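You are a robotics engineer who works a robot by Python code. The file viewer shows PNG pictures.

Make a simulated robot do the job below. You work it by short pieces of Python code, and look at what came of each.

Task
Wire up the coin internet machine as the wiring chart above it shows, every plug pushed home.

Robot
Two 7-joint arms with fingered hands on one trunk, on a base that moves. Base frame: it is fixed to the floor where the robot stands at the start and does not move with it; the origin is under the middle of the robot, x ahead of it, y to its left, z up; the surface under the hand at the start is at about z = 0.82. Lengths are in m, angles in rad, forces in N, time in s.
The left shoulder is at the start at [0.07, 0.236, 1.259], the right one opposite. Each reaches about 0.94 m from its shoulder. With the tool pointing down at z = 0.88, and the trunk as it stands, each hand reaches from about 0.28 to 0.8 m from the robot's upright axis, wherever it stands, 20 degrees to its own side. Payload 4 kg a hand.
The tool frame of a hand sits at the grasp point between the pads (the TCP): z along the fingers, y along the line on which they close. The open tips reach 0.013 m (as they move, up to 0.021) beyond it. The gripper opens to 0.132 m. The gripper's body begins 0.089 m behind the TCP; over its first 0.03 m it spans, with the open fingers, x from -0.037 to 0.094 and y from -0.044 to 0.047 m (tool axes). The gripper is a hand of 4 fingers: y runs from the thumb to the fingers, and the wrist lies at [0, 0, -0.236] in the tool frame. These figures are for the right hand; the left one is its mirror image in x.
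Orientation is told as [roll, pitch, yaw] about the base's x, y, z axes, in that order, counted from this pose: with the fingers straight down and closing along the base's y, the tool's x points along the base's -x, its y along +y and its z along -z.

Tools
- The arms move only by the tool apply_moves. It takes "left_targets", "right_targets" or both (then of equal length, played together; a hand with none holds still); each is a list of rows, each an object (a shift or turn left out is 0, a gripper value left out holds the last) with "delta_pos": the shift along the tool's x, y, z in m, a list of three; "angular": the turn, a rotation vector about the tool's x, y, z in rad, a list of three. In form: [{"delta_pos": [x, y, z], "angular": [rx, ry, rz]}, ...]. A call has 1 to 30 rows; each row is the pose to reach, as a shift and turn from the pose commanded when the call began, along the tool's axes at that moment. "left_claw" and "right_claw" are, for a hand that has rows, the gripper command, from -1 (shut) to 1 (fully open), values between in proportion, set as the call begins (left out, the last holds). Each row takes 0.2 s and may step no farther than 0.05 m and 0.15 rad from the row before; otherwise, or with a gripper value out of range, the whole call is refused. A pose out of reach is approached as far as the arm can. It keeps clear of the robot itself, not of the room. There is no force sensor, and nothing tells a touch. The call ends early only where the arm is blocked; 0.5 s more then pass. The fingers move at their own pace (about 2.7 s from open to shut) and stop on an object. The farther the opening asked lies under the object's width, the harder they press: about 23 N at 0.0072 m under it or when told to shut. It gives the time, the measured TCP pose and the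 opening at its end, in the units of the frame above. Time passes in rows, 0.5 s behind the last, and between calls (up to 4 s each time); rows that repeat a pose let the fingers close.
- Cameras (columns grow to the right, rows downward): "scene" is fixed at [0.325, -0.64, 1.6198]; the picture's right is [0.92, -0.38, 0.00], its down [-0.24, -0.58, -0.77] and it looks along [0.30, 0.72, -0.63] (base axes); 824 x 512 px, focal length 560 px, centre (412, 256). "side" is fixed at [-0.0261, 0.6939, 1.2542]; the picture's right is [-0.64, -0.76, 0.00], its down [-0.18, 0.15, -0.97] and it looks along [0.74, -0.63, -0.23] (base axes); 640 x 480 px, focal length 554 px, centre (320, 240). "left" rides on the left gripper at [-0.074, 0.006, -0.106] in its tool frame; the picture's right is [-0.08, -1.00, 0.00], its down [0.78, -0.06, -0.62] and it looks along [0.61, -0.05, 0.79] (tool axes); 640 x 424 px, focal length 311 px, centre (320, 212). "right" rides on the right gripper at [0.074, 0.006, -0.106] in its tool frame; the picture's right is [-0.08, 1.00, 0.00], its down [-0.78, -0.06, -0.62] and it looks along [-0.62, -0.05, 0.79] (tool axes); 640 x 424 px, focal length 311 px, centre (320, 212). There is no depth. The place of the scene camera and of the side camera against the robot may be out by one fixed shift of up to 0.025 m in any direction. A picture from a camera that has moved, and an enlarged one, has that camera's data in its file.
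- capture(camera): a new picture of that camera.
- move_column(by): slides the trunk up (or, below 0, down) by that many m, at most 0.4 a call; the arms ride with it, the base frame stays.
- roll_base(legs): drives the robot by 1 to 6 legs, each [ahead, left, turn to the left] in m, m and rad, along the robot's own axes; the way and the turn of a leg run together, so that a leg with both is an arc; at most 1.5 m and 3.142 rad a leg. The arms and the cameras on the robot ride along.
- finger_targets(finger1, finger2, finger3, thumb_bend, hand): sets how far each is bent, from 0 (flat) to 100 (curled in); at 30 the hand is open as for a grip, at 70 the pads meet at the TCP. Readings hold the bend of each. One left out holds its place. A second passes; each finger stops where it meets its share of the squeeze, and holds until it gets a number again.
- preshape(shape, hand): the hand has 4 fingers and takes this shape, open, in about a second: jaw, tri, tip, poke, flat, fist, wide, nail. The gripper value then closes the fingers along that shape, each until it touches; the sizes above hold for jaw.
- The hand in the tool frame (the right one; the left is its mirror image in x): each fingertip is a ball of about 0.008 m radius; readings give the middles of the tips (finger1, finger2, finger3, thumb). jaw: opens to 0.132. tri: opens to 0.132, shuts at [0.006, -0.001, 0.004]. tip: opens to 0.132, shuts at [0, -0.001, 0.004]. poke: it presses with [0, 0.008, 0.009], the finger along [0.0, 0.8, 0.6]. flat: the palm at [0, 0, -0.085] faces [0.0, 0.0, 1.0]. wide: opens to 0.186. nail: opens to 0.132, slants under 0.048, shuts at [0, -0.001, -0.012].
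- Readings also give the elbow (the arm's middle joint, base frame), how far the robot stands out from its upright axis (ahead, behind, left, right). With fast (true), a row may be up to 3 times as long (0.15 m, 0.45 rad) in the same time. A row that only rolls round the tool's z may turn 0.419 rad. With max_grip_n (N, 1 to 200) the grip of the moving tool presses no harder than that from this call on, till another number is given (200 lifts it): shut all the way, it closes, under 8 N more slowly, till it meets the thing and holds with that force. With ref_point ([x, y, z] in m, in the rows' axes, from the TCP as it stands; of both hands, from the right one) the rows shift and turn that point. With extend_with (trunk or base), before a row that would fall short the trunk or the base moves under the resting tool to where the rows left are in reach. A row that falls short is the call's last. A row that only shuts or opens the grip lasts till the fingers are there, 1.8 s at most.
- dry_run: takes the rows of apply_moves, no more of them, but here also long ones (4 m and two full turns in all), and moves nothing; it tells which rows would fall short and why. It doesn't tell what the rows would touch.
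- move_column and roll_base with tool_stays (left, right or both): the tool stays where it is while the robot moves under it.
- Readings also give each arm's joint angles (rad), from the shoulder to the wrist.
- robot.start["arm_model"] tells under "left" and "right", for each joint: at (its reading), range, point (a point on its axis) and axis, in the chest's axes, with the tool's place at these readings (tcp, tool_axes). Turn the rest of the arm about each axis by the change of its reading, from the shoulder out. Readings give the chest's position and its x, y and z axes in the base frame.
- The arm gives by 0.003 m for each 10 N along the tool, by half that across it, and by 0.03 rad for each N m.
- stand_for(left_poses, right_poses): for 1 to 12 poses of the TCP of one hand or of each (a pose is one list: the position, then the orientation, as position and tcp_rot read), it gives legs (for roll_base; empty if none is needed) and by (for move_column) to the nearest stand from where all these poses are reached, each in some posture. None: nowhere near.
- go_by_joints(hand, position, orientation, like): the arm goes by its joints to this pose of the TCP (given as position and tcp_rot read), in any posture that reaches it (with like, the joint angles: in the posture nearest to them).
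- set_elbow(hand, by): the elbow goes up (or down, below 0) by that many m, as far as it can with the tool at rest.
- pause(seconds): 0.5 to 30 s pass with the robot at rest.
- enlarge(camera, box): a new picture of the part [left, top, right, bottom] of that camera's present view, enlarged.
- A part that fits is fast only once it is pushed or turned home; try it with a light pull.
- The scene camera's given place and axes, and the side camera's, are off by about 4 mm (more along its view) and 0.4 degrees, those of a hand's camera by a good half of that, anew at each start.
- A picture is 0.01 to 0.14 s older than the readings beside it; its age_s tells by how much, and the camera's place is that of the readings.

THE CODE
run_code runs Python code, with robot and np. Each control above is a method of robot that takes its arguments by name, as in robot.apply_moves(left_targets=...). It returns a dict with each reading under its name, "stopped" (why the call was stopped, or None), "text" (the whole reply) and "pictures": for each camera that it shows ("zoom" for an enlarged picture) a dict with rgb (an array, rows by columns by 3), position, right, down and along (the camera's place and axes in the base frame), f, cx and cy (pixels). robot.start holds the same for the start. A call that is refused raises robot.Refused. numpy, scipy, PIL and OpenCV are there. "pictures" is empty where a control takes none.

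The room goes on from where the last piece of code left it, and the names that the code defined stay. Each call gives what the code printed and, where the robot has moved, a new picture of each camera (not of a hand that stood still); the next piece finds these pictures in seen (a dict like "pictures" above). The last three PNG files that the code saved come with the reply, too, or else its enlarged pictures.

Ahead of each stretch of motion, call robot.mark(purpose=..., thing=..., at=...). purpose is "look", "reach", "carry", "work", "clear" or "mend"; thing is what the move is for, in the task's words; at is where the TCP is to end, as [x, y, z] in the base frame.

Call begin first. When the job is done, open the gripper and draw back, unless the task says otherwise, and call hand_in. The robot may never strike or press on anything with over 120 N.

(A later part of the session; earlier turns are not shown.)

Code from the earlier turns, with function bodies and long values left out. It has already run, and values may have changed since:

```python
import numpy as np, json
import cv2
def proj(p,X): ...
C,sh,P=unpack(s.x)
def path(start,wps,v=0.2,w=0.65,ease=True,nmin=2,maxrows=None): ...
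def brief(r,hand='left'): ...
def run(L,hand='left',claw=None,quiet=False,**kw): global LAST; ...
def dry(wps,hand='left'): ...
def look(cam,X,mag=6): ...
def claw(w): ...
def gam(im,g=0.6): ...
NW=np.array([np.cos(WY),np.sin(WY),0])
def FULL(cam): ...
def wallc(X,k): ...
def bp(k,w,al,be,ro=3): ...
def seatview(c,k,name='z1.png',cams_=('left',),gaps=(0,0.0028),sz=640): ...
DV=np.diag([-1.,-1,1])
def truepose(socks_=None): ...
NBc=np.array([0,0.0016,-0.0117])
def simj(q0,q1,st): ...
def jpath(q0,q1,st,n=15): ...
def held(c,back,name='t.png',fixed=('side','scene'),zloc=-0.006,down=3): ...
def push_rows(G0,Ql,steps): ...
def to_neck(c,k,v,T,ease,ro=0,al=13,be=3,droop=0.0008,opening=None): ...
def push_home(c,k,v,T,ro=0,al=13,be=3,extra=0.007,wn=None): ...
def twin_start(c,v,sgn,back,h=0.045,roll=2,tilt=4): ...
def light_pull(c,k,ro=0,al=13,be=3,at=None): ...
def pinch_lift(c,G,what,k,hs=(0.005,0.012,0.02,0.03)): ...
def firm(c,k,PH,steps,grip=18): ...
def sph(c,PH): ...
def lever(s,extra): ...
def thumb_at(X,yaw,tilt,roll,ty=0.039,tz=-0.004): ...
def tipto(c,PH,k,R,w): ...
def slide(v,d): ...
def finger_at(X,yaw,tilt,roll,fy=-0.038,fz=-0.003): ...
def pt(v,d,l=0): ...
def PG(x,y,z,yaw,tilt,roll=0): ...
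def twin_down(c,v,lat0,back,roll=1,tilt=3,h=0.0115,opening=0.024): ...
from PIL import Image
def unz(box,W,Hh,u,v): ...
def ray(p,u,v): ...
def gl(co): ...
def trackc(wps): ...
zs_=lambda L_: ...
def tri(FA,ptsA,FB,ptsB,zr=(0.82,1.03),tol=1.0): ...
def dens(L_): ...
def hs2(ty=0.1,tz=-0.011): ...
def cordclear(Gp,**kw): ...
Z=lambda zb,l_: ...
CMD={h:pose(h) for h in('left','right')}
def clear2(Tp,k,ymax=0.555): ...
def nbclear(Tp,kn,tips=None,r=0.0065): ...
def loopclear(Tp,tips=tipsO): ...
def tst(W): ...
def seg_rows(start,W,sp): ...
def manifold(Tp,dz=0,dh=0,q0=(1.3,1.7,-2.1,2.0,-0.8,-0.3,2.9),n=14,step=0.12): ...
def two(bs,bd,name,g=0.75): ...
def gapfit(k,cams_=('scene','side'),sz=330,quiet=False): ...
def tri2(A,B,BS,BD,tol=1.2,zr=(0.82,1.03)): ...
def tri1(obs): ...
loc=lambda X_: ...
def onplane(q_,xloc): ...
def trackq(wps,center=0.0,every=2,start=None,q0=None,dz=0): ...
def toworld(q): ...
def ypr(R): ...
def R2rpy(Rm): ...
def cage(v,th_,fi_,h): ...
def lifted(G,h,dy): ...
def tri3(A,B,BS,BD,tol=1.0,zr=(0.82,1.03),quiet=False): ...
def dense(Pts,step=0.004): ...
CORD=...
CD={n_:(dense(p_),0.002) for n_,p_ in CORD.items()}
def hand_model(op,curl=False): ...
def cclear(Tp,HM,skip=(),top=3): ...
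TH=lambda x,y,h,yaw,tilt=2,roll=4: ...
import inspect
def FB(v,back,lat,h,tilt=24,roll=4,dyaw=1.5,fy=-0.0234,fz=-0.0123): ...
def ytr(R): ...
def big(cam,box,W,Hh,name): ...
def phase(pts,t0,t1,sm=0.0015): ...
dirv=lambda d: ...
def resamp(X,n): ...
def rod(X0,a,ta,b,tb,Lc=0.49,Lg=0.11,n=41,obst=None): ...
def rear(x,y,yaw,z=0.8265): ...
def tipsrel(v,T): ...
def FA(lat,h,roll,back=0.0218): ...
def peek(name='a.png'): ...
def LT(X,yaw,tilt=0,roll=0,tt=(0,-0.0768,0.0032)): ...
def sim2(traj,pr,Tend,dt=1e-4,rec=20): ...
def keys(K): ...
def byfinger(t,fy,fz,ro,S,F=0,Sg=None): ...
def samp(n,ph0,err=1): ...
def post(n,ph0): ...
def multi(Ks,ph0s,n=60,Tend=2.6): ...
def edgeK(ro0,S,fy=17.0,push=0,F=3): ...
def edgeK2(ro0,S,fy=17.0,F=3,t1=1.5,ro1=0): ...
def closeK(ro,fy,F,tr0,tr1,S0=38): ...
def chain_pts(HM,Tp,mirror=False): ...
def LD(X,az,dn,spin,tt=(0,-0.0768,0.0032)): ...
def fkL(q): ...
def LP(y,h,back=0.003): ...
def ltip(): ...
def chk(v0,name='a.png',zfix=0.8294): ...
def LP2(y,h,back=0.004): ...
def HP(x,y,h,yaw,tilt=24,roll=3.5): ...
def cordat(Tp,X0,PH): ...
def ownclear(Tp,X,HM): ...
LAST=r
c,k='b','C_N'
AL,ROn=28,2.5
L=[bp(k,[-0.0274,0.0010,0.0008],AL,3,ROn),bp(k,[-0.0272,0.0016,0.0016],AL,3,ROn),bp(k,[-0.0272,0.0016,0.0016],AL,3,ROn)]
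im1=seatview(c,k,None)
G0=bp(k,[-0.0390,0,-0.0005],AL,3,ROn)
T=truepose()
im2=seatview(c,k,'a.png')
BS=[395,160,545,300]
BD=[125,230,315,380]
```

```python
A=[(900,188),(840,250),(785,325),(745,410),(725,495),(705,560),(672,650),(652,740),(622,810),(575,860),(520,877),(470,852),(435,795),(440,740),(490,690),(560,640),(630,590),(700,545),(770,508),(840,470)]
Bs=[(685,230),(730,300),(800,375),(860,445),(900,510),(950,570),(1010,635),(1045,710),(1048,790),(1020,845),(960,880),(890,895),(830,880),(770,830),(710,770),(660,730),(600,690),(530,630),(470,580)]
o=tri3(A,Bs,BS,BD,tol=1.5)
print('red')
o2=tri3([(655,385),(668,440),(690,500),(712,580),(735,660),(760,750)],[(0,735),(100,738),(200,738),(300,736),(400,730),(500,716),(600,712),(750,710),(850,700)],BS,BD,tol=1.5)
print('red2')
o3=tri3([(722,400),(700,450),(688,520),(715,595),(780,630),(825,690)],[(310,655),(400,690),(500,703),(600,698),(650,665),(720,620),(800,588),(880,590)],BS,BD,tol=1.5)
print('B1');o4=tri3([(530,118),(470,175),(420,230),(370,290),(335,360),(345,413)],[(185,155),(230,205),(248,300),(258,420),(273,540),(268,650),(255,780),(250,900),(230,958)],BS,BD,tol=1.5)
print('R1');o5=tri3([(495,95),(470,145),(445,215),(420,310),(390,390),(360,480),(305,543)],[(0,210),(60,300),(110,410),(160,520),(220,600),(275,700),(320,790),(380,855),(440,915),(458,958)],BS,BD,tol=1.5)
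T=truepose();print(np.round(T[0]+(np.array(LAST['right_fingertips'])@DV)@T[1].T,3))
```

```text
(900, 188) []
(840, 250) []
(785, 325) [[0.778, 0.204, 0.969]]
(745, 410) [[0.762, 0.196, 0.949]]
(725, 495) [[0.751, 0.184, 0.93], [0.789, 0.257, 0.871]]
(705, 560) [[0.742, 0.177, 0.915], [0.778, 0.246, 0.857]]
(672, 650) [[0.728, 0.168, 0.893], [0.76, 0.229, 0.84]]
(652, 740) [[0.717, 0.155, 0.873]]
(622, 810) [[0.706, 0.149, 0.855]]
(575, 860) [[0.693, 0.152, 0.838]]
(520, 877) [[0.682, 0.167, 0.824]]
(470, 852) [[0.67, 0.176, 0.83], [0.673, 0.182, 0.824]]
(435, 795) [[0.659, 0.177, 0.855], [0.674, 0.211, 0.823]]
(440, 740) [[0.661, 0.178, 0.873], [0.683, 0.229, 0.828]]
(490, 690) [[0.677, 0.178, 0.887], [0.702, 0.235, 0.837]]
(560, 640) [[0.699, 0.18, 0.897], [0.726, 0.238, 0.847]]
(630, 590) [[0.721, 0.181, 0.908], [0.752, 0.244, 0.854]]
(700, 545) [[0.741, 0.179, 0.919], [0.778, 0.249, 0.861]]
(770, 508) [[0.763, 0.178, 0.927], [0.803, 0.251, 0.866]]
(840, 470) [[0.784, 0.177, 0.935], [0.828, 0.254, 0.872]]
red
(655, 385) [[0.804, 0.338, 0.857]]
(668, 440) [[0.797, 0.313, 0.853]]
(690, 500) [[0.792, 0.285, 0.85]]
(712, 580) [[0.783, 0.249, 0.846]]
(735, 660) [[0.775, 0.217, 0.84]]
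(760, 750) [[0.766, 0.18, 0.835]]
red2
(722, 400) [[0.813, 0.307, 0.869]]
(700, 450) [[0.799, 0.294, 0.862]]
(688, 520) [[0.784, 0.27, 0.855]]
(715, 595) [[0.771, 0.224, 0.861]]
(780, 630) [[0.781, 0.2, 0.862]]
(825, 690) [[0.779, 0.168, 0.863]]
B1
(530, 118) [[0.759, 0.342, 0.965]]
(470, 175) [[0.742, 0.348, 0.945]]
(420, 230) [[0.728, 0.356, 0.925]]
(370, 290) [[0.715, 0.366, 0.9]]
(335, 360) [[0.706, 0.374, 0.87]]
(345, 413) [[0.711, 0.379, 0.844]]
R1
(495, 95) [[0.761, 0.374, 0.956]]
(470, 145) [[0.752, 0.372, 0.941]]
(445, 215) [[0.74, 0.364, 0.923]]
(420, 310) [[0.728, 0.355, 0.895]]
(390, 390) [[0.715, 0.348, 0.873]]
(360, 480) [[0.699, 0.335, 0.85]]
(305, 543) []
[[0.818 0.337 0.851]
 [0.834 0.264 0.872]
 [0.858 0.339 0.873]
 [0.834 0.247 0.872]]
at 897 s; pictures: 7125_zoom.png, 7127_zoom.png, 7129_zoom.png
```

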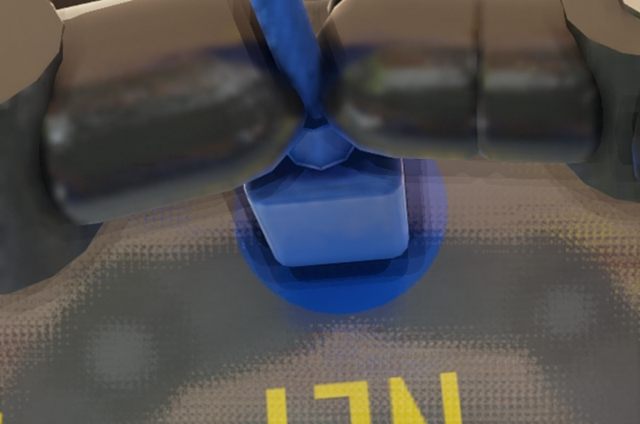

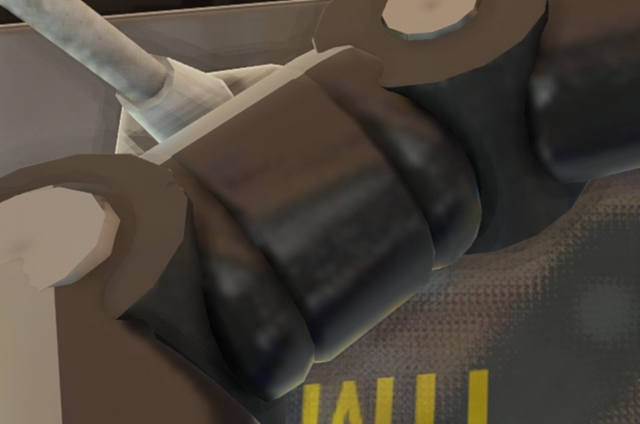

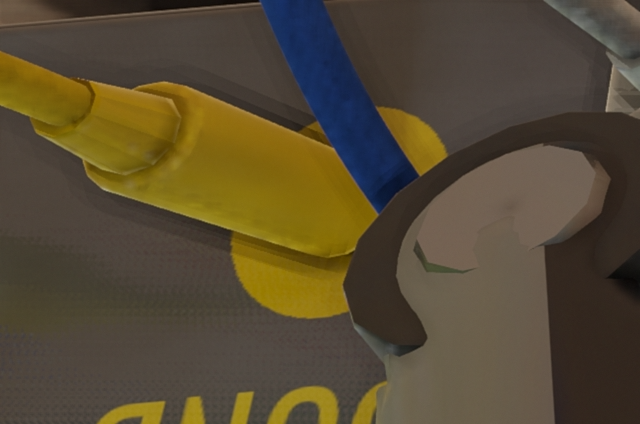

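```python
CORD['B3up']=[[0.838,0.214,1.007],[0.815,0.212,1.0],[0.795,0.208,0.987],[0.778,0.204,0.969],[0.762,0.196,0.949],[0.751,0.184,0.93],[0.742,0.177,0.915],[0.728,0.168,0.893],[0.717,0.155,0.873],[0.706,0.149,0.855],[0.693,0.152,0.838],[0.682,0.167,0.824]]
CORD['B3low']=[[0.682,0.167,0.824],[0.673,0.182,0.824],[0.674,0.211,0.823],[0.683,0.229,0.828],[0.702,0.235,0.837],[0.726,0.238,0.847],[0.752,0.244,0.854],[0.778,0.249,0.861],[0.803,0.251,0.866],[0.828,0.254,0.872]]
CORD['R5']=[[0.833,0.399,0.873],[0.82,0.39,0.87],[0.81,0.365,0.863],[0.804,0.338,0.857],[0.797,0.313,0.853],[0.792,0.285,0.85],[0.783,0.249,0.846],[0.775,0.217,0.84],[0.766,0.18,0.835],[0.76,0.16,0.84],[0.765,0.155,0.855],[0.779,0.168,0.863],[0.781,0.2,0.862],[0.771,0.224,0.861],[0.784,0.27,0.855],[0.799,0.294,0.862],[0.813,0.307,0.869],[0.837,0.313,0.872]]
for n_ in('B3up','B3low','R5'): CD[n_]=(dense(CORD[n_]),CD[n_][1])
HM0=hand_model(0.0);HM1=hand_model(0.024)
for x_ in(0.825,0.81,0.79,0.77,0.75,0.73,0.71,0.69,0.67):
    best=[]
    for y_ in(0.238,0.244,0.25,0.256,0.262,0.268):
        for h_ in(0.075,0.085,0.095):
            for ro_ in (3,8):
                Tp=HP(x_,y_,h_,4.3,28,ro_);a_=cclear(Tp,HM0,skip=('B2',),top=2)
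                best.append((a_[0][0],y_,h_,ro_,a_))
    print(x_,sorted(best)[::-1][:2])
```

```text
0.825 [(10, 0.268, 0.095, 3, [(10, 'palm', 'B3up'), (10, 'thumb', 'B3up')]), (7, 0.268, 0.085, 3, [(7, 'palm', 'B3up'), (14, 'rear', 'R5')])]
0.81 [(11, 0.268, 0.085, 3, [(11, 'thumb', 'B3up'), (14, 'palm', 'B3up')]), (11, 0.268, 0.075, 3, [(11, 'palm', 'B3up'), (11, 'rear', 'R5')])]
0.79 [(14, 0.268, 0.075, 3, [(14, 'thumb', 'B3up'), (20, 'thumb', 'B3low')]), (12, 0.268, 0.075, 8, [(12, 'thumb', 'B3up'), (15, 'palm', 'B3up')])]
0.77 [(13, 0.268, 0.075, 3, [(13, 'rear', 'R1'), (15, 'thumb', 'B3up')]), (12, 0.268, 0.075, 8, [(12, 'rear', 'R1'), (15, 'thumb', 'B3up')])]
0.75 [(8, 0.256, 0.095, 3, [(8, 'rear', 'R1'), (9, 'thumb', 'B3up')]), (8, 0.256, 0.085, 3, [(8, 'rear', 'R1'), (9, 'thumb', 'B3up')])]
0.73 [(19, 0.244, 0.095, 3, [(19, 'thumb', 'B3up'), (21, 'rear', 'R1')]), (18, 0.25, 0.095, 8, [(18, 'front', 'B1'), (18, 'rear', 'R1')])]
0.71 [(28, 0.238, 0.085, 8, [(28, 'front', 'B1'), (28, 'thumb', 'B3up')]), (27, 0.238, 0.095, 3, [(27, 'front', 'B1'), (29, 'front', 'R1')])]
0.69 [(30, 0.238, 0.095, 3, [(30, 'front', 'B1'), (33, 'front', 'R1')]), (30, 0.238, 0.085, 8, [(30, 'front', 'B1'), (32, 'front', 'R1')])]
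0.67 [(40, 0.238, 0.095, 8, [(40, 'front', 'B1'), (47, 'front', 'R1')]), (40, 0.238, 0.085, 8, [(40, 'front', 'B1'), (42, 'front', 'R1')])]
at 897 s; pictures: none, as the robot has not moved
```

```python
G0=CMD['right']
W1=[HP(0.832,0.259,0.062,4.3,28,2.7),HP(0.829,0.262,0.076,4.3,28,3)]
W2=[HP(0.818,0.266,0.082,4.3,28,3),HP(0.80,0.268,0.081,4.3,28,3)]
print(dry(W1+W2))
robot.mark(purpose='clear',thing='let go of the blue plug in CONTROLLER NET, draw back between the cords',at=W2[-1][0].tolist())
run([G0]*2+path(G0,W1,v=0.04,nmin=3),claw=claw(0.024),max_grip_n=200,quiet=True);print(LAST['right_fingertips'])
run(path(CMD['right'],W2,v=0.035),claw=-1,max_grip_n=15);print(LAST['right_fingertips'])
two([430,135,540,300],[140,225,310,380],'b.png');None
```

```text
every row is in reach
right fingertips at the last pose, as now bent (base frame): [[0.78, 0.347, 0.882], [0.799, 0.275, 0.902], [0.821, 0.35, 0.904], [0.8, 0.258, 0.902]]
[[0.0228, 0.1078, -0.0169], [0.0007, 0.0197, -0.0107], [-0.0231, 0.0982, -0.0086], [0.0005, -0.0215, -0.0131]]
t 903.0 stopped None | pos [0.8039 0.2712 0.8924] err mm [-1.4  0.7  1.6] rot err [-0.0029 -0.0012 -0.0068] | grip 0.0 q [1.215, 1.459, -1.822, 1.829, -0.661, -0.572, 0.942] chest z 1.3627
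[[0.0226, 0.0977, -0.0061], [-0.0003, 0.003, -0.0116], [-0.0226, 0.095, -0.0045], [0.0005, -0.008, -0.0131]]
at 903 s; pictures: scene, right, side, b.png
```

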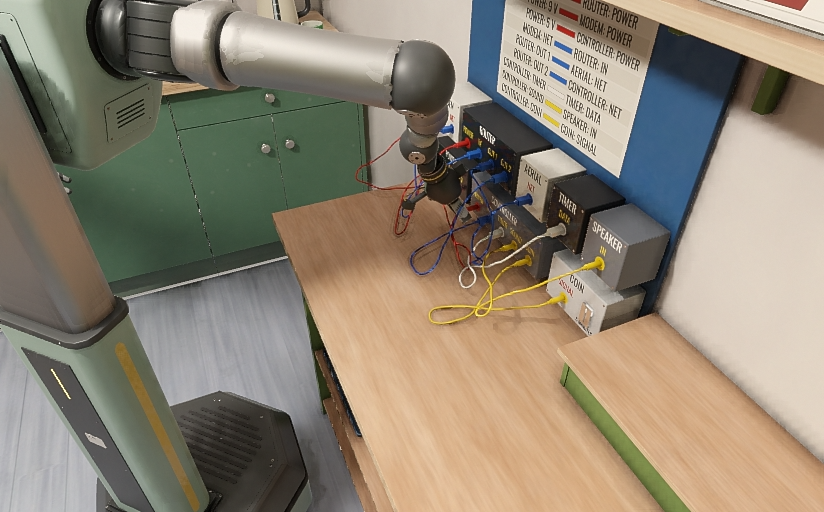

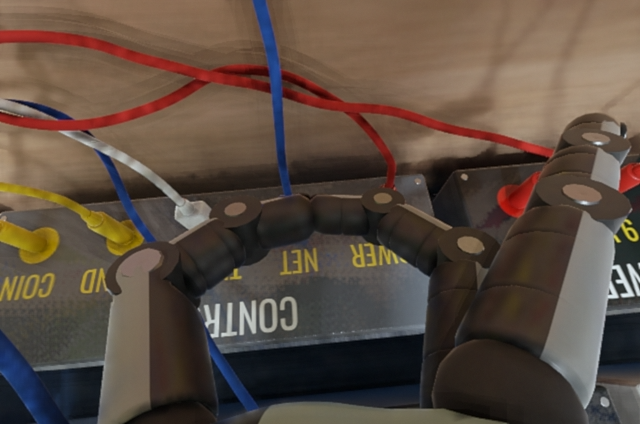

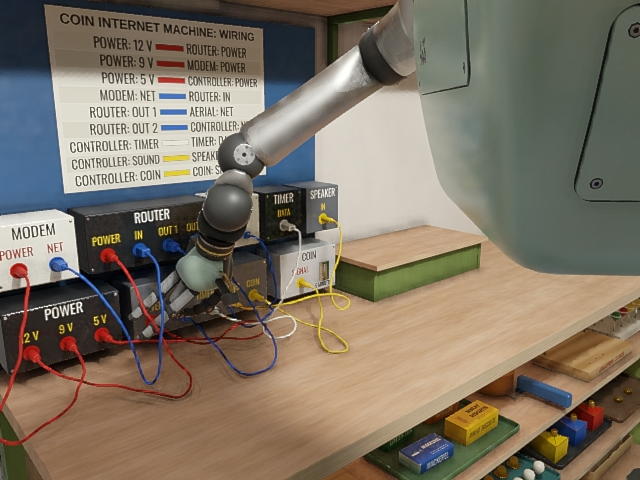

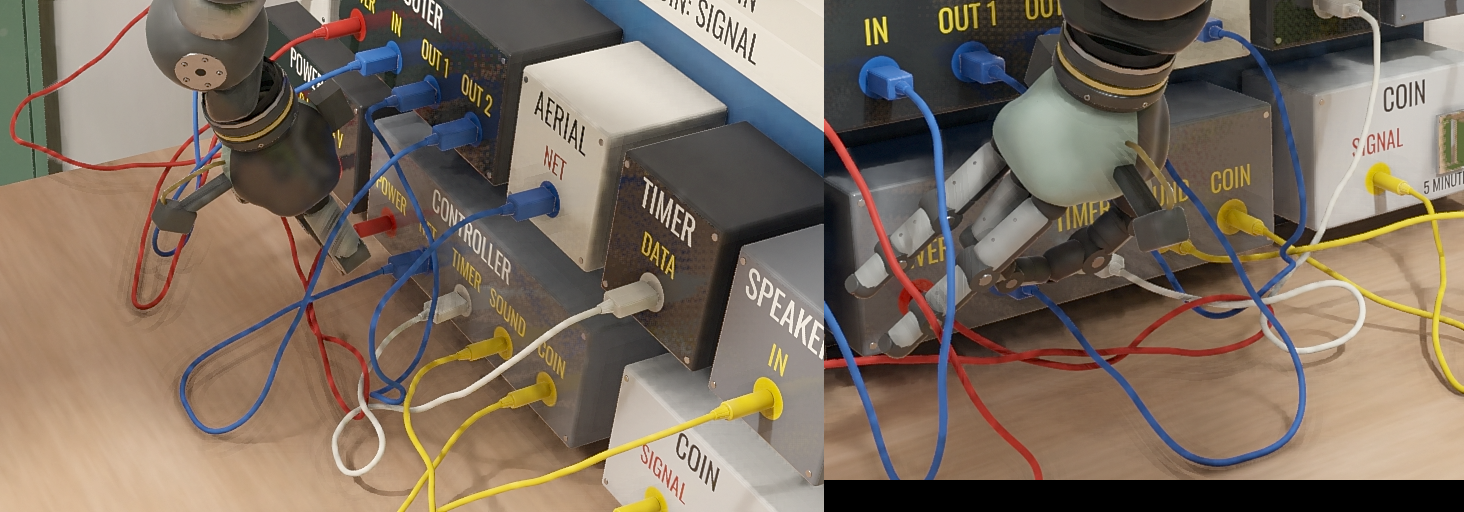

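```python
fs=FULL('scene');fd=FULL('side')
big('scene',BS,1648,1024,'a.png');big('side',BD,1280,960,'b.png');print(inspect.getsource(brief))
```

```text
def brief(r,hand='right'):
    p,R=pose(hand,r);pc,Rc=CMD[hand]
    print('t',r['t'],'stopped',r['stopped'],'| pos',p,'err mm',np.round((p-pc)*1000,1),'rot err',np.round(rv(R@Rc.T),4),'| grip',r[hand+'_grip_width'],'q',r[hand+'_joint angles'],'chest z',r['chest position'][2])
at 903 s; pictures: a.png, b.png
```

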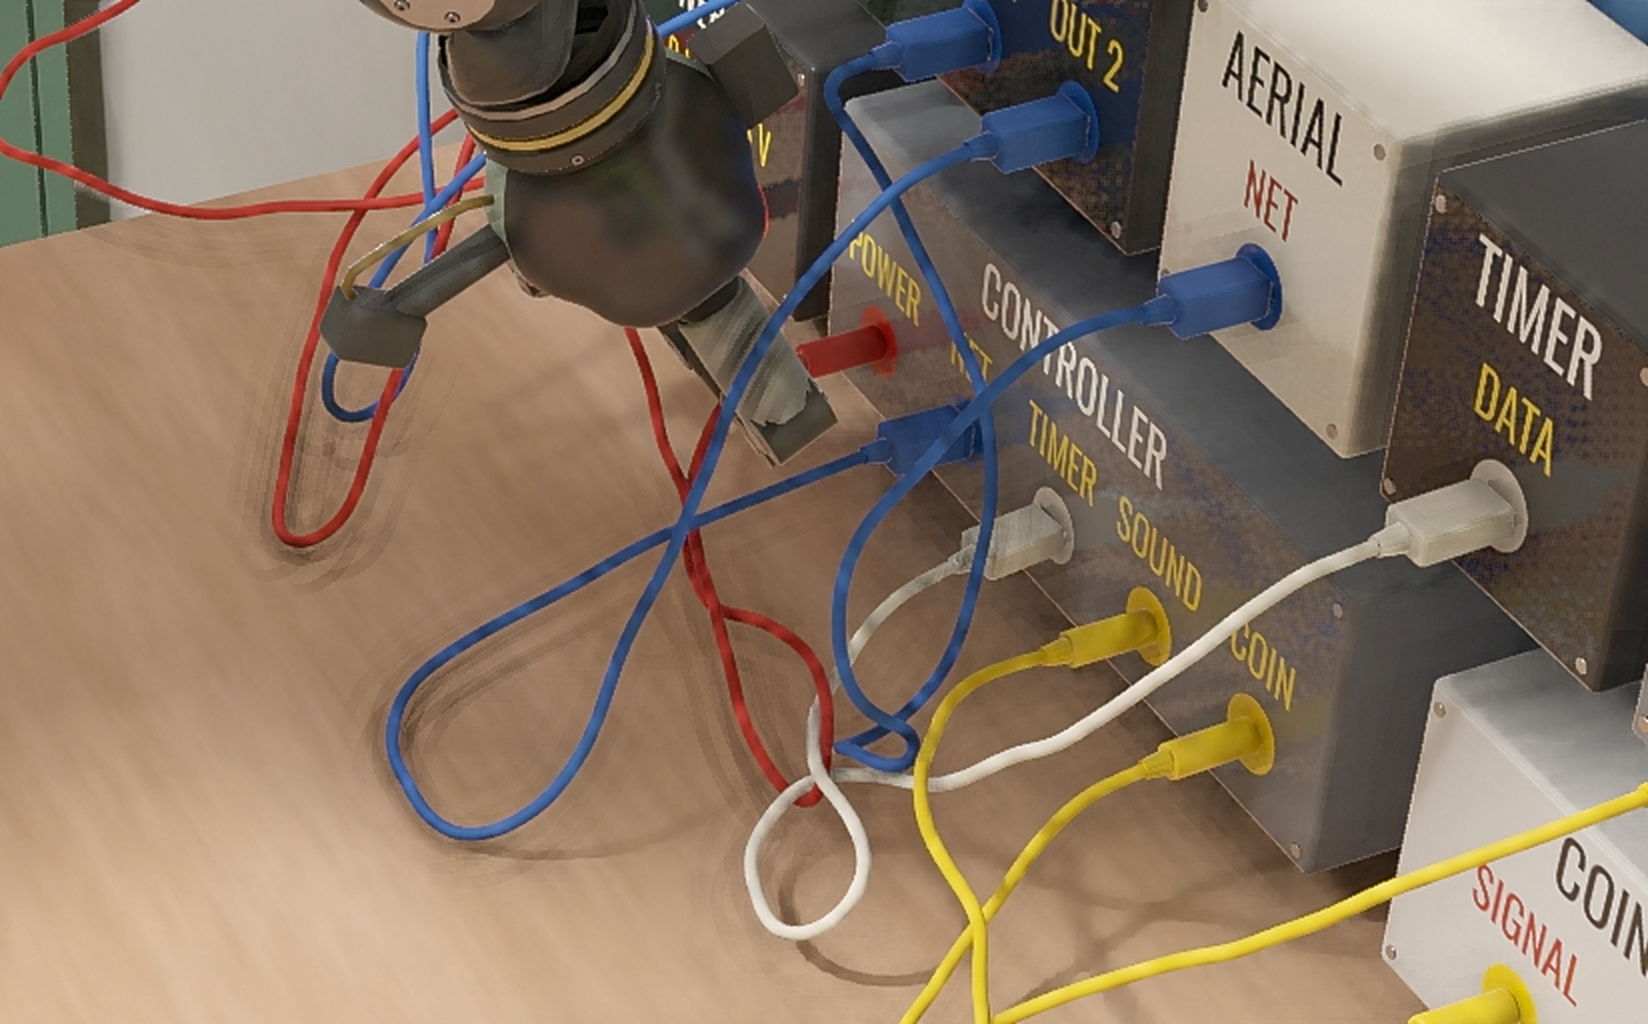

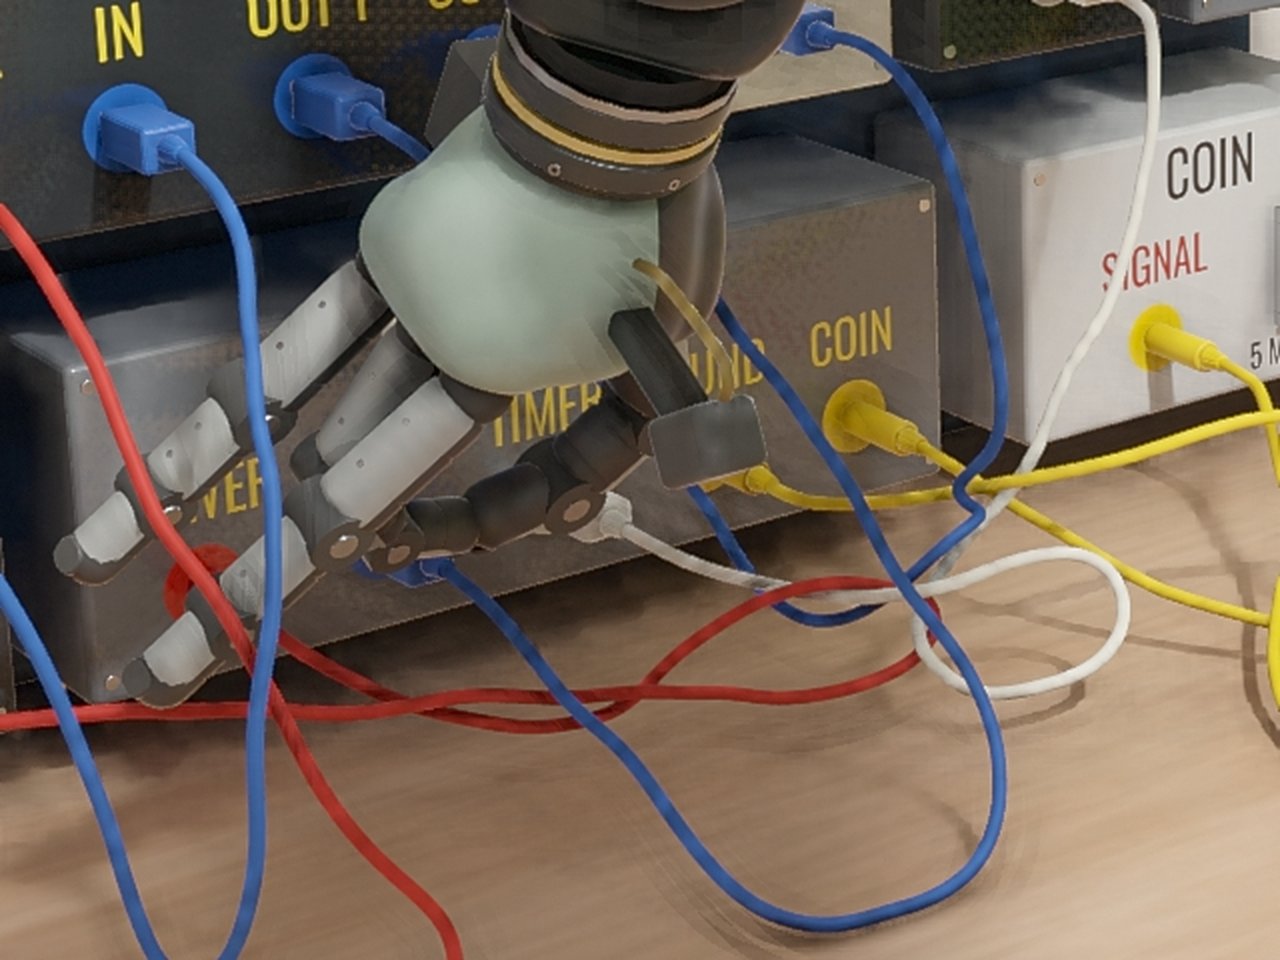

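```python
A=[(790,302),(750,368),(718,435),(690,515),(660,580),(622,650),(595,730),(555,795),(500,830),(450,830),(405,790),(393,730),(420,675),(480,632),(560,592),(640,547),(720,513),(800,483),(860,458)]
Bs=[(718,305),(770,378),(820,440),(860,500),(890,565),(935,620),(975,680),(1000,760),(992,840),(955,890),(890,915),(820,922),(760,910),(710,865),(670,810),(620,745),(570,705),(520,640),(455,575)]
o=tri3(A,Bs,BS,BD,tol=1.5)
```

```text
(790, 302) []
(750, 368) [[0.768, 0.205, 0.957]]
(718, 435) [[0.756, 0.199, 0.941], [0.793, 0.271, 0.884]]
(690, 515) [[0.743, 0.19, 0.922], [0.779, 0.26, 0.865]]
(660, 580) [[0.732, 0.185, 0.905], [0.766, 0.251, 0.849]]
(622, 650) [[0.719, 0.181, 0.887], [0.749, 0.242, 0.833]]
(595, 730) [[0.707, 0.171, 0.868]]
(555, 795) [[0.694, 0.17, 0.849]]
(500, 830) [[0.681, 0.179, 0.833]]
(450, 830) [[0.671, 0.194, 0.823]]
(405, 790) [[0.658, 0.196, 0.842], [0.667, 0.218, 0.822]]
(393, 730) [[0.654, 0.197, 0.865], [0.673, 0.243, 0.825]]
(420, 675) [[0.663, 0.197, 0.883], [0.687, 0.255, 0.833]]
(480, 632) [[0.681, 0.197, 0.893], [0.708, 0.258, 0.842]]
(560, 592) [[0.705, 0.195, 0.902], [0.734, 0.256, 0.85]]
(640, 547) [[0.728, 0.191, 0.914], [0.762, 0.259, 0.858]]
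(720, 513) [[0.752, 0.187, 0.922], [0.788, 0.257, 0.864]]
(800, 483) [[0.775, 0.184, 0.928], [0.815, 0.256, 0.87]]
(860, 458) [[0.793, 0.181, 0.934], [0.835, 0.256, 0.874]]
at 903 s; pictures: none, as the robot has not moved
```

```python
CORD['B3up']=[[0.838,0.214,1.007],[0.815,0.213,1.0],[0.796,0.211,0.987],[0.78,0.208,0.971],[0.768,0.205,0.957],[0.756,0.199,0.941],[0.743,0.19,0.922],[0.732,0.185,0.905],[0.719,0.181,0.887],[0.707,0.171,0.868],[0.694,0.17,0.849],[0.681,0.179,0.833]]
CORD['B3low']=[[0.681,0.179,0.833],[0.671,0.194,0.823],[0.667,0.218,0.822],[0.673,0.243,0.825],[0.687,0.255,0.833],[0.708,0.258,0.842],[0.734,0.256,0.85],[0.762,0.259,0.858],[0.788,0.257,0.864],[0.815,0.256,0.87],[0.835,0.256,0.874]]
for n_ in('B3up','B3low'): CD[n_]=(dense(CORD[n_]),CD[n_][1])
HMn=dict(HM0)
for nm,x_ in(('front',0.023),('rear',-0.023)): HMn[nm]=(dense([[x_,-0.050,0.010],[x_,-0.052,-0.011],[x_,-0.047,-0.044],[x_,-0.033,-0.085]]),0.0095)
for x_ in(0.80,0.785,0.77,0.755,0.74,0.72,0.70,0.68,0.66):
    best=[]
    for y_ in np.arange(0.24,0.29,0.005):
        for h_ in(0.081,0.09,0.10):
            Tp=HP(x_,y_,h_,4.3,28,3);a_=cclear(Tp,HMn,skip=('B2',),top=2)
            best.append((a_[0][0],round(y_,3),h_,a_))
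    print(x_,sorted(best)[::-1][:2])
```

```text
0.8 [(13, np.float64(0.28), 0.081, [(13, 'front', 'B1'), (13, 'rear', 'R5')]), (12, np.float64(0.275), 0.081, [(12, 'rear', 'R5'), (14, 'thumb', 'B3up')])]
0.785 [(13, np.float64(0.28), 0.081, [(13, 'front', 'B1'), (16, 'f2', 'B1')]), (13, np.float64(0.275), 0.081, [(13, 'thumb', 'B3up'), (17, 'front', 'B1')])]
0.77 [(13, np.float64(0.28), 0.081, [(13, 'f2', 'B1'), (13, 'front', 'B1')]), (12, np.float64(0.275), 0.081, [(12, 'thumb', 'B3up'), (17, 'front', 'B1')])]
0.755 [(14, np.float64(0.275), 0.081, [(14, 'thumb', 'B3up'), (15, 'rear', 'R1')]), (13, np.float64(0.275), 0.09, [(13, 'front', 'B1'), (13, 'thumb', 'B3up')])]
0.74 [(17, np.float64(0.27), 0.09, [(17, 'rear', 'R1'), (18, 'front', 'B1')]), (17, np.float64(0.265), 0.1, [(17, 'thumb', 'B3up'), (20, 'front', 'B1')])]
0.72 [(26, np.float64(0.26), 0.1, [(26, 'front', 'B1'), (29, 'thumb', 'B3up')]), (26, np.float64(0.255), 0.1, [(26, 'thumb', 'B3up'), (31, 'front', 'B1')])]
0.7 [(38, np.float64(0.25), 0.1, [(38, 'thumb', 'B3up'), (40, 'front', 'B1')]), (35, np.float64(0.255), 0.1, [(35, 'front', 'B1'), (38, 'front', 'R1')])]
0.68 [(50, np.float64(0.245), 0.1, [(50, 'front', 'B1'), (50, 'thumb', 'B3up')]), (48, np.float64(0.24), 0.1, [(48, 'thumb', 'B3up'), (55, 'front', 'B1')])]
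0.66 [(62, np.float64(0.24), 0.1, [(62, 'front', 'R1'), (63, 'front', 'B1')]), (59, np.float64(0.245), 0.1, [(59, 'front', 'B1'), (59, 'front', 'R1')])]
at 903 s; pictures: none, as the robot has not moved
```

```python
robot.mark(purpose='clear',thing='curl the spare fingers, to pass between the cords',at=CMD['right'][0].tolist())
r=robot.finger_targets(finger1=48,finger3=48,hand='right');LAST=r;print(r['right_fingertips'],r['right_bend'],r['stopped'],r['right_shape'])
two([430,135,540,300],[140,225,310,380],'b.png');None
```

```text
[[0.023, 0.0842, 0.0026], [-0.0003, 0.003, -0.0116], [-0.023, 0.0801, 0.0046], [0.0005, -0.008, -0.0131]] [18.0, 77.0, 24.0, 89.0] None fingers
at 904 s; pictures: scene, right, side, b.png
```

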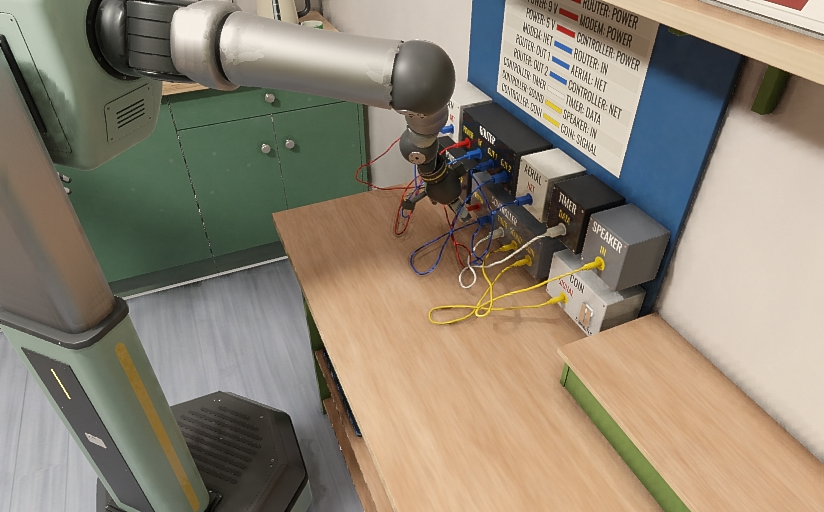

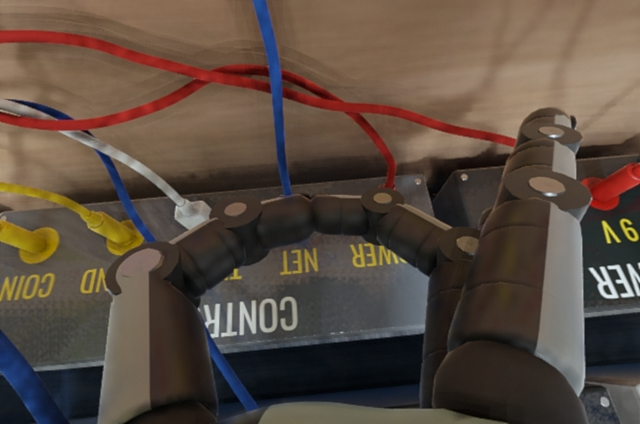

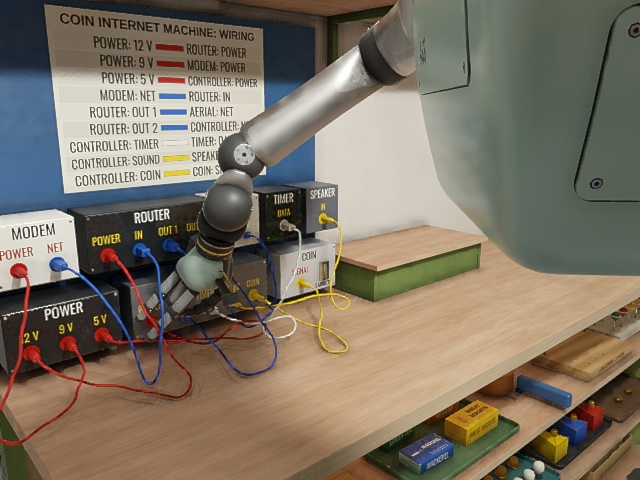

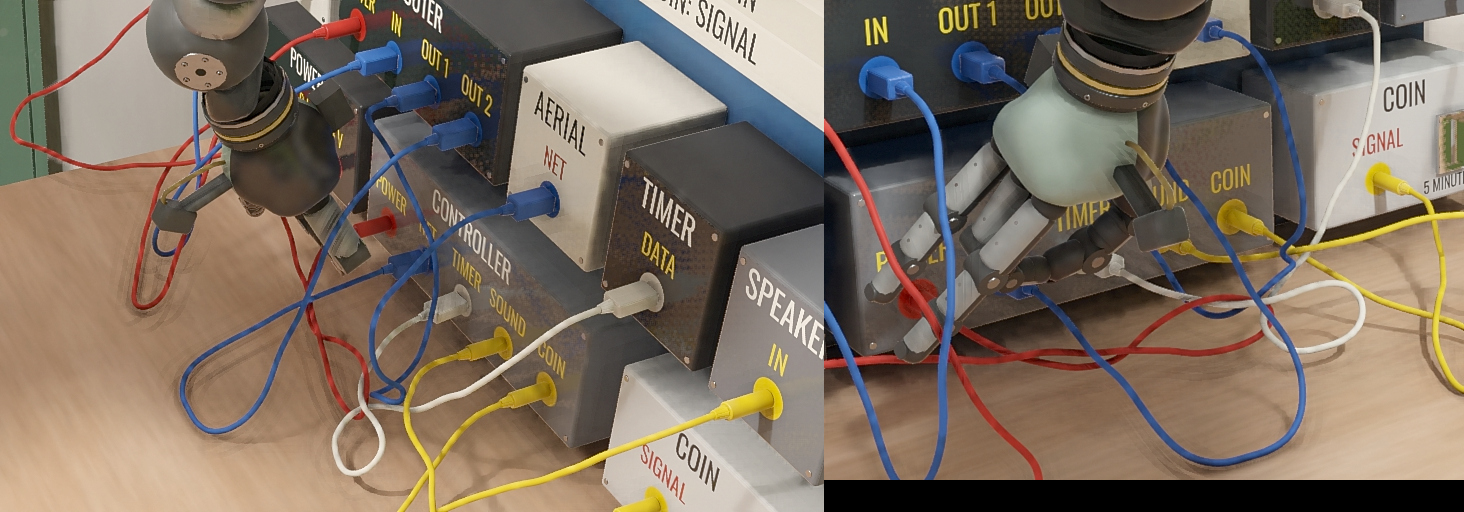

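```python
W=[HP(0.782,0.272,0.083,4.3,28,3)]
robot.mark(purpose='clear',thing='draw back between the cords',at=W[-1][0].tolist())
run(path(CMD['right'],W,v=0.025));print(LAST['right_fingertips'],LAST['right_bend'])
```

```text
t 906.0 stopped None | pos [0.7858 0.2751 0.8928] err mm [-1.5  0.6 -0. ] rot err [-0.002  -0.0011 -0.0063] | grip 0.0702 q [1.206, 1.468, -1.819, 1.885, -0.674, -0.613, 0.974] chest z 1.362
[[0.0228, 0.0718, 0.0055], [-0.0003, 0.003, -0.0116], [-0.023, 0.0659, 0.0069], [0.0005, -0.008, -0.0131]] [31.0, 77.0, 34.0, 89.0]
at 906 s; pictures: scene, right, side
```

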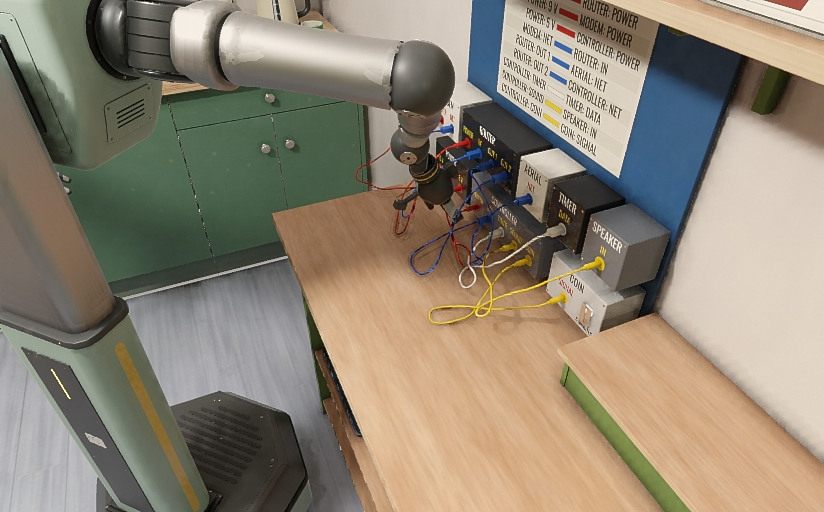

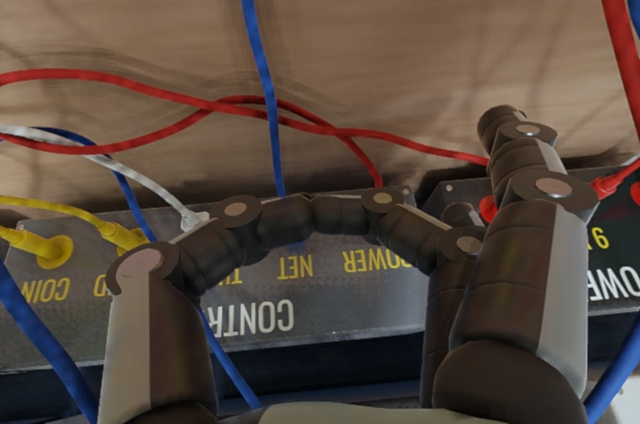

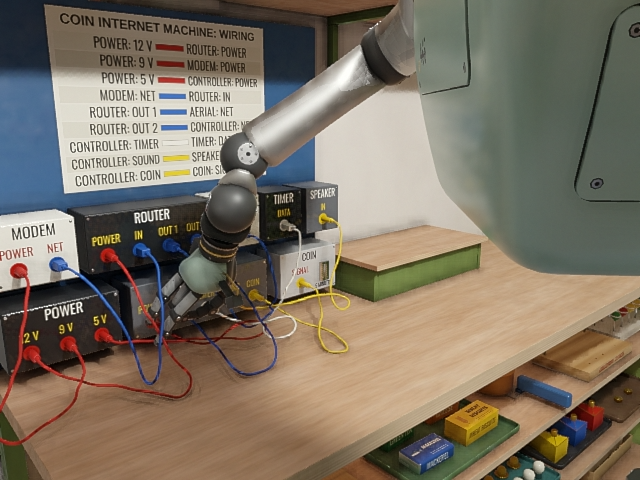

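```python
HMq=dict(HM0)
for nm,x_ in(('front',0.023),('rear',-0.023)): HMq[nm]=(dense([[x_,-0.068,0.006],[x_,-0.064,-0.014],[x_,-0.051,-0.045],[x_,-0.033,-0.085]]),0.0095)
W=[HP(0.768,0.271,0.085,4.3,28,3),HP(0.755,0.267,0.089,4.3,28,3),HP(0.74,0.262,0.095,4.3,28,3),HP(0.72,0.256,0.101,4.3,27.5,3),HP(0.70,0.25,0.106,4.3,27,3)]
L=path(CMD['right'],W,v=0.045)
print([cclear(t_,HMq,skip=('B2',),top=1)[0] for t_ in L]);print(dry(W))
robot.mark(purpose='clear',thing='draw back between the cords',at=W[-1][0].tolist())
run(L);print(LAST['right_fingertips'],LAST['right_bend'])
two([370,110,540,300],[120,205,330,395],'b.png');None
```

```text
[(9, 'thumb', 'B3up'), (7, 'thumb', 'B3up'), (6, 'thumb', 'B3up'), (6, 'thumb', 'B3up'), (8, 'rear', 'R1'), (10, 'rear', 'R1'), (14, 'rear', 'R1'), (16, 'front', 'B1'), (18, 'front', 'B1'), (20, 'front', 'B1'), (21, 'front', 'B1'), (23, 'front', 'B1')]
every row is in reach
right fingertips at the last pose, as now bent (base frame): [[0.682, 0.324, 0.904], [0.699, 0.255, 0.927], [0.723, 0.321, 0.924], [0.699, 0.244, 0.927]]
t 909.0 stopped None | pos [0.7039 0.254  0.9162] err mm [-1.2  1.5  0.5] rot err [-0.0034  0.0014  0.0019] | grip 0.0443 q [1.166, 1.607, -1.806, 2.171, -0.724, -0.737, 1.052] chest z 1.362
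[[0.0231, 0.0447, 0.0048], [-0.0007, 0.0029, -0.01], [-0.0232, 0.0453, 0.0055], [0.0004, -0.007, -0.0144]] [48.0, 76.0, 48.0, 60.0]
at 909 s; pictures: scene, right, side, b.png
```

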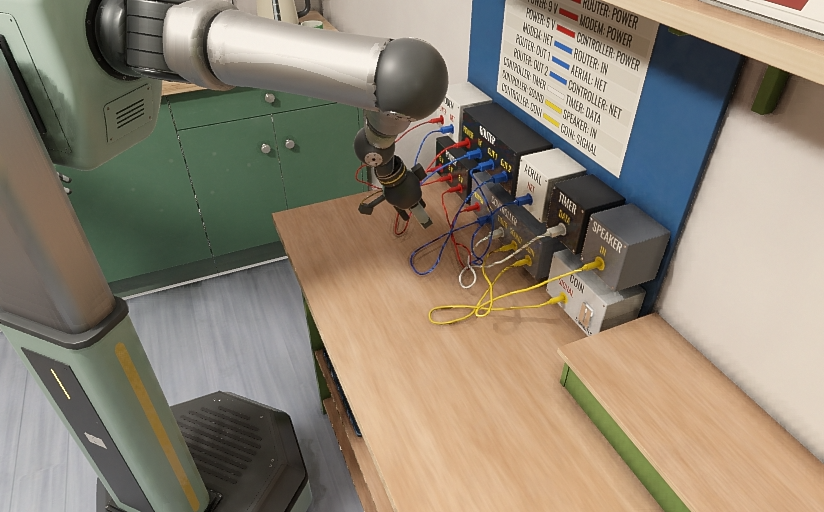

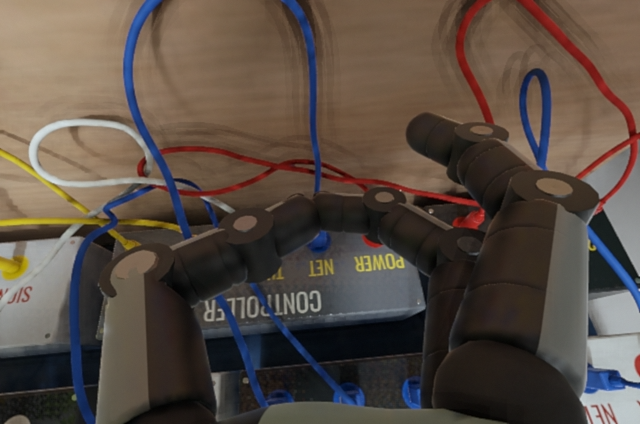

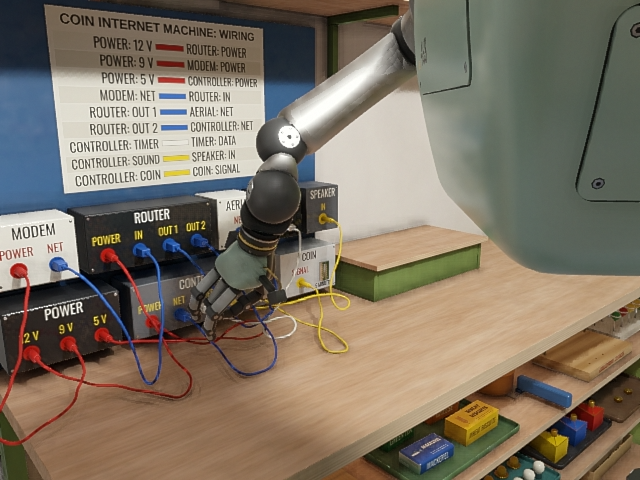

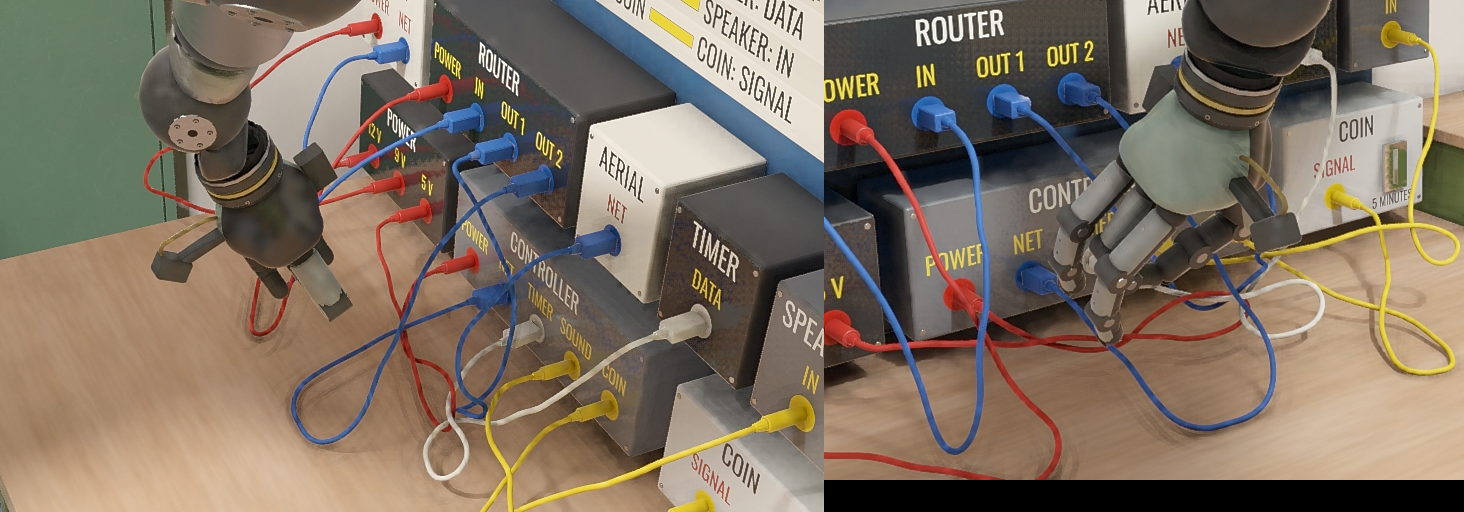

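```python
KS=list(P.keys());print(KS)
def sheet(cam,ks,name,size=0.062,sz=330,cols=5):
    tl=[]
    for k_ in ks:
        X=P[k_]-NW*0.014;z=look(cam,X,6);q=proj(z,X);s=size*z['f']/((X-z['position'])@z['along']);sc_=sz/s
        M=np.array([[sc_,0,sz/2-q[0]*sc_],[0,sc_,sz/2-q[1]*sc_]]);g=np.ascontiguousarray(gam(cv2.warpAffine(z['rgb'],M,(sz,sz),flags=cv2.INTER_CUBIC),0.75))
        cv2.putText(g,k_,(4,20),cv2.FONT_HERSHEY_SIMPLEX,0.65,(0,255,0),2);tl.append(g)
    while len(tl)%cols: tl.append(np.zeros_like(tl[0]))
    Image.fromarray(np.vstack([np.hstack(tl[i:i+cols]) for i in range(0,len(tl),cols)])).save(name)
sheet('scene',KS,'a.png');sheet('side',KS,'b.png')
```

```text
['MOD_P', 'MOD_N', 'RT_P', 'RT_IN', 'RT_O1', 'RT_O2', 'AER', 'TIM', 'SPK', 'P12', 'P9', 'P5', 'C_P', 'C_N', 'C_T', 'C_S', 'C_C', 'COIN', 'B1a', 'B1b', 'B2b', 'B3a', 'B3b', 'R2a', 'R2b', 'R3a', 'R3b', 'Wa', 'Wb', 'Y1a', 'Y1b', 'Y2a', 'Y2b']
at 909 s; pictures: none, as the robot has not moved
```

```python
KS=KS[:18]
sheet('scene',KS,'a.png',sz=280,cols=6);sheet('side',KS,'b.png',sz=280,cols=6);print('ok')
```

```text
ok
at 909 s; pictures: a.png, b.png
```

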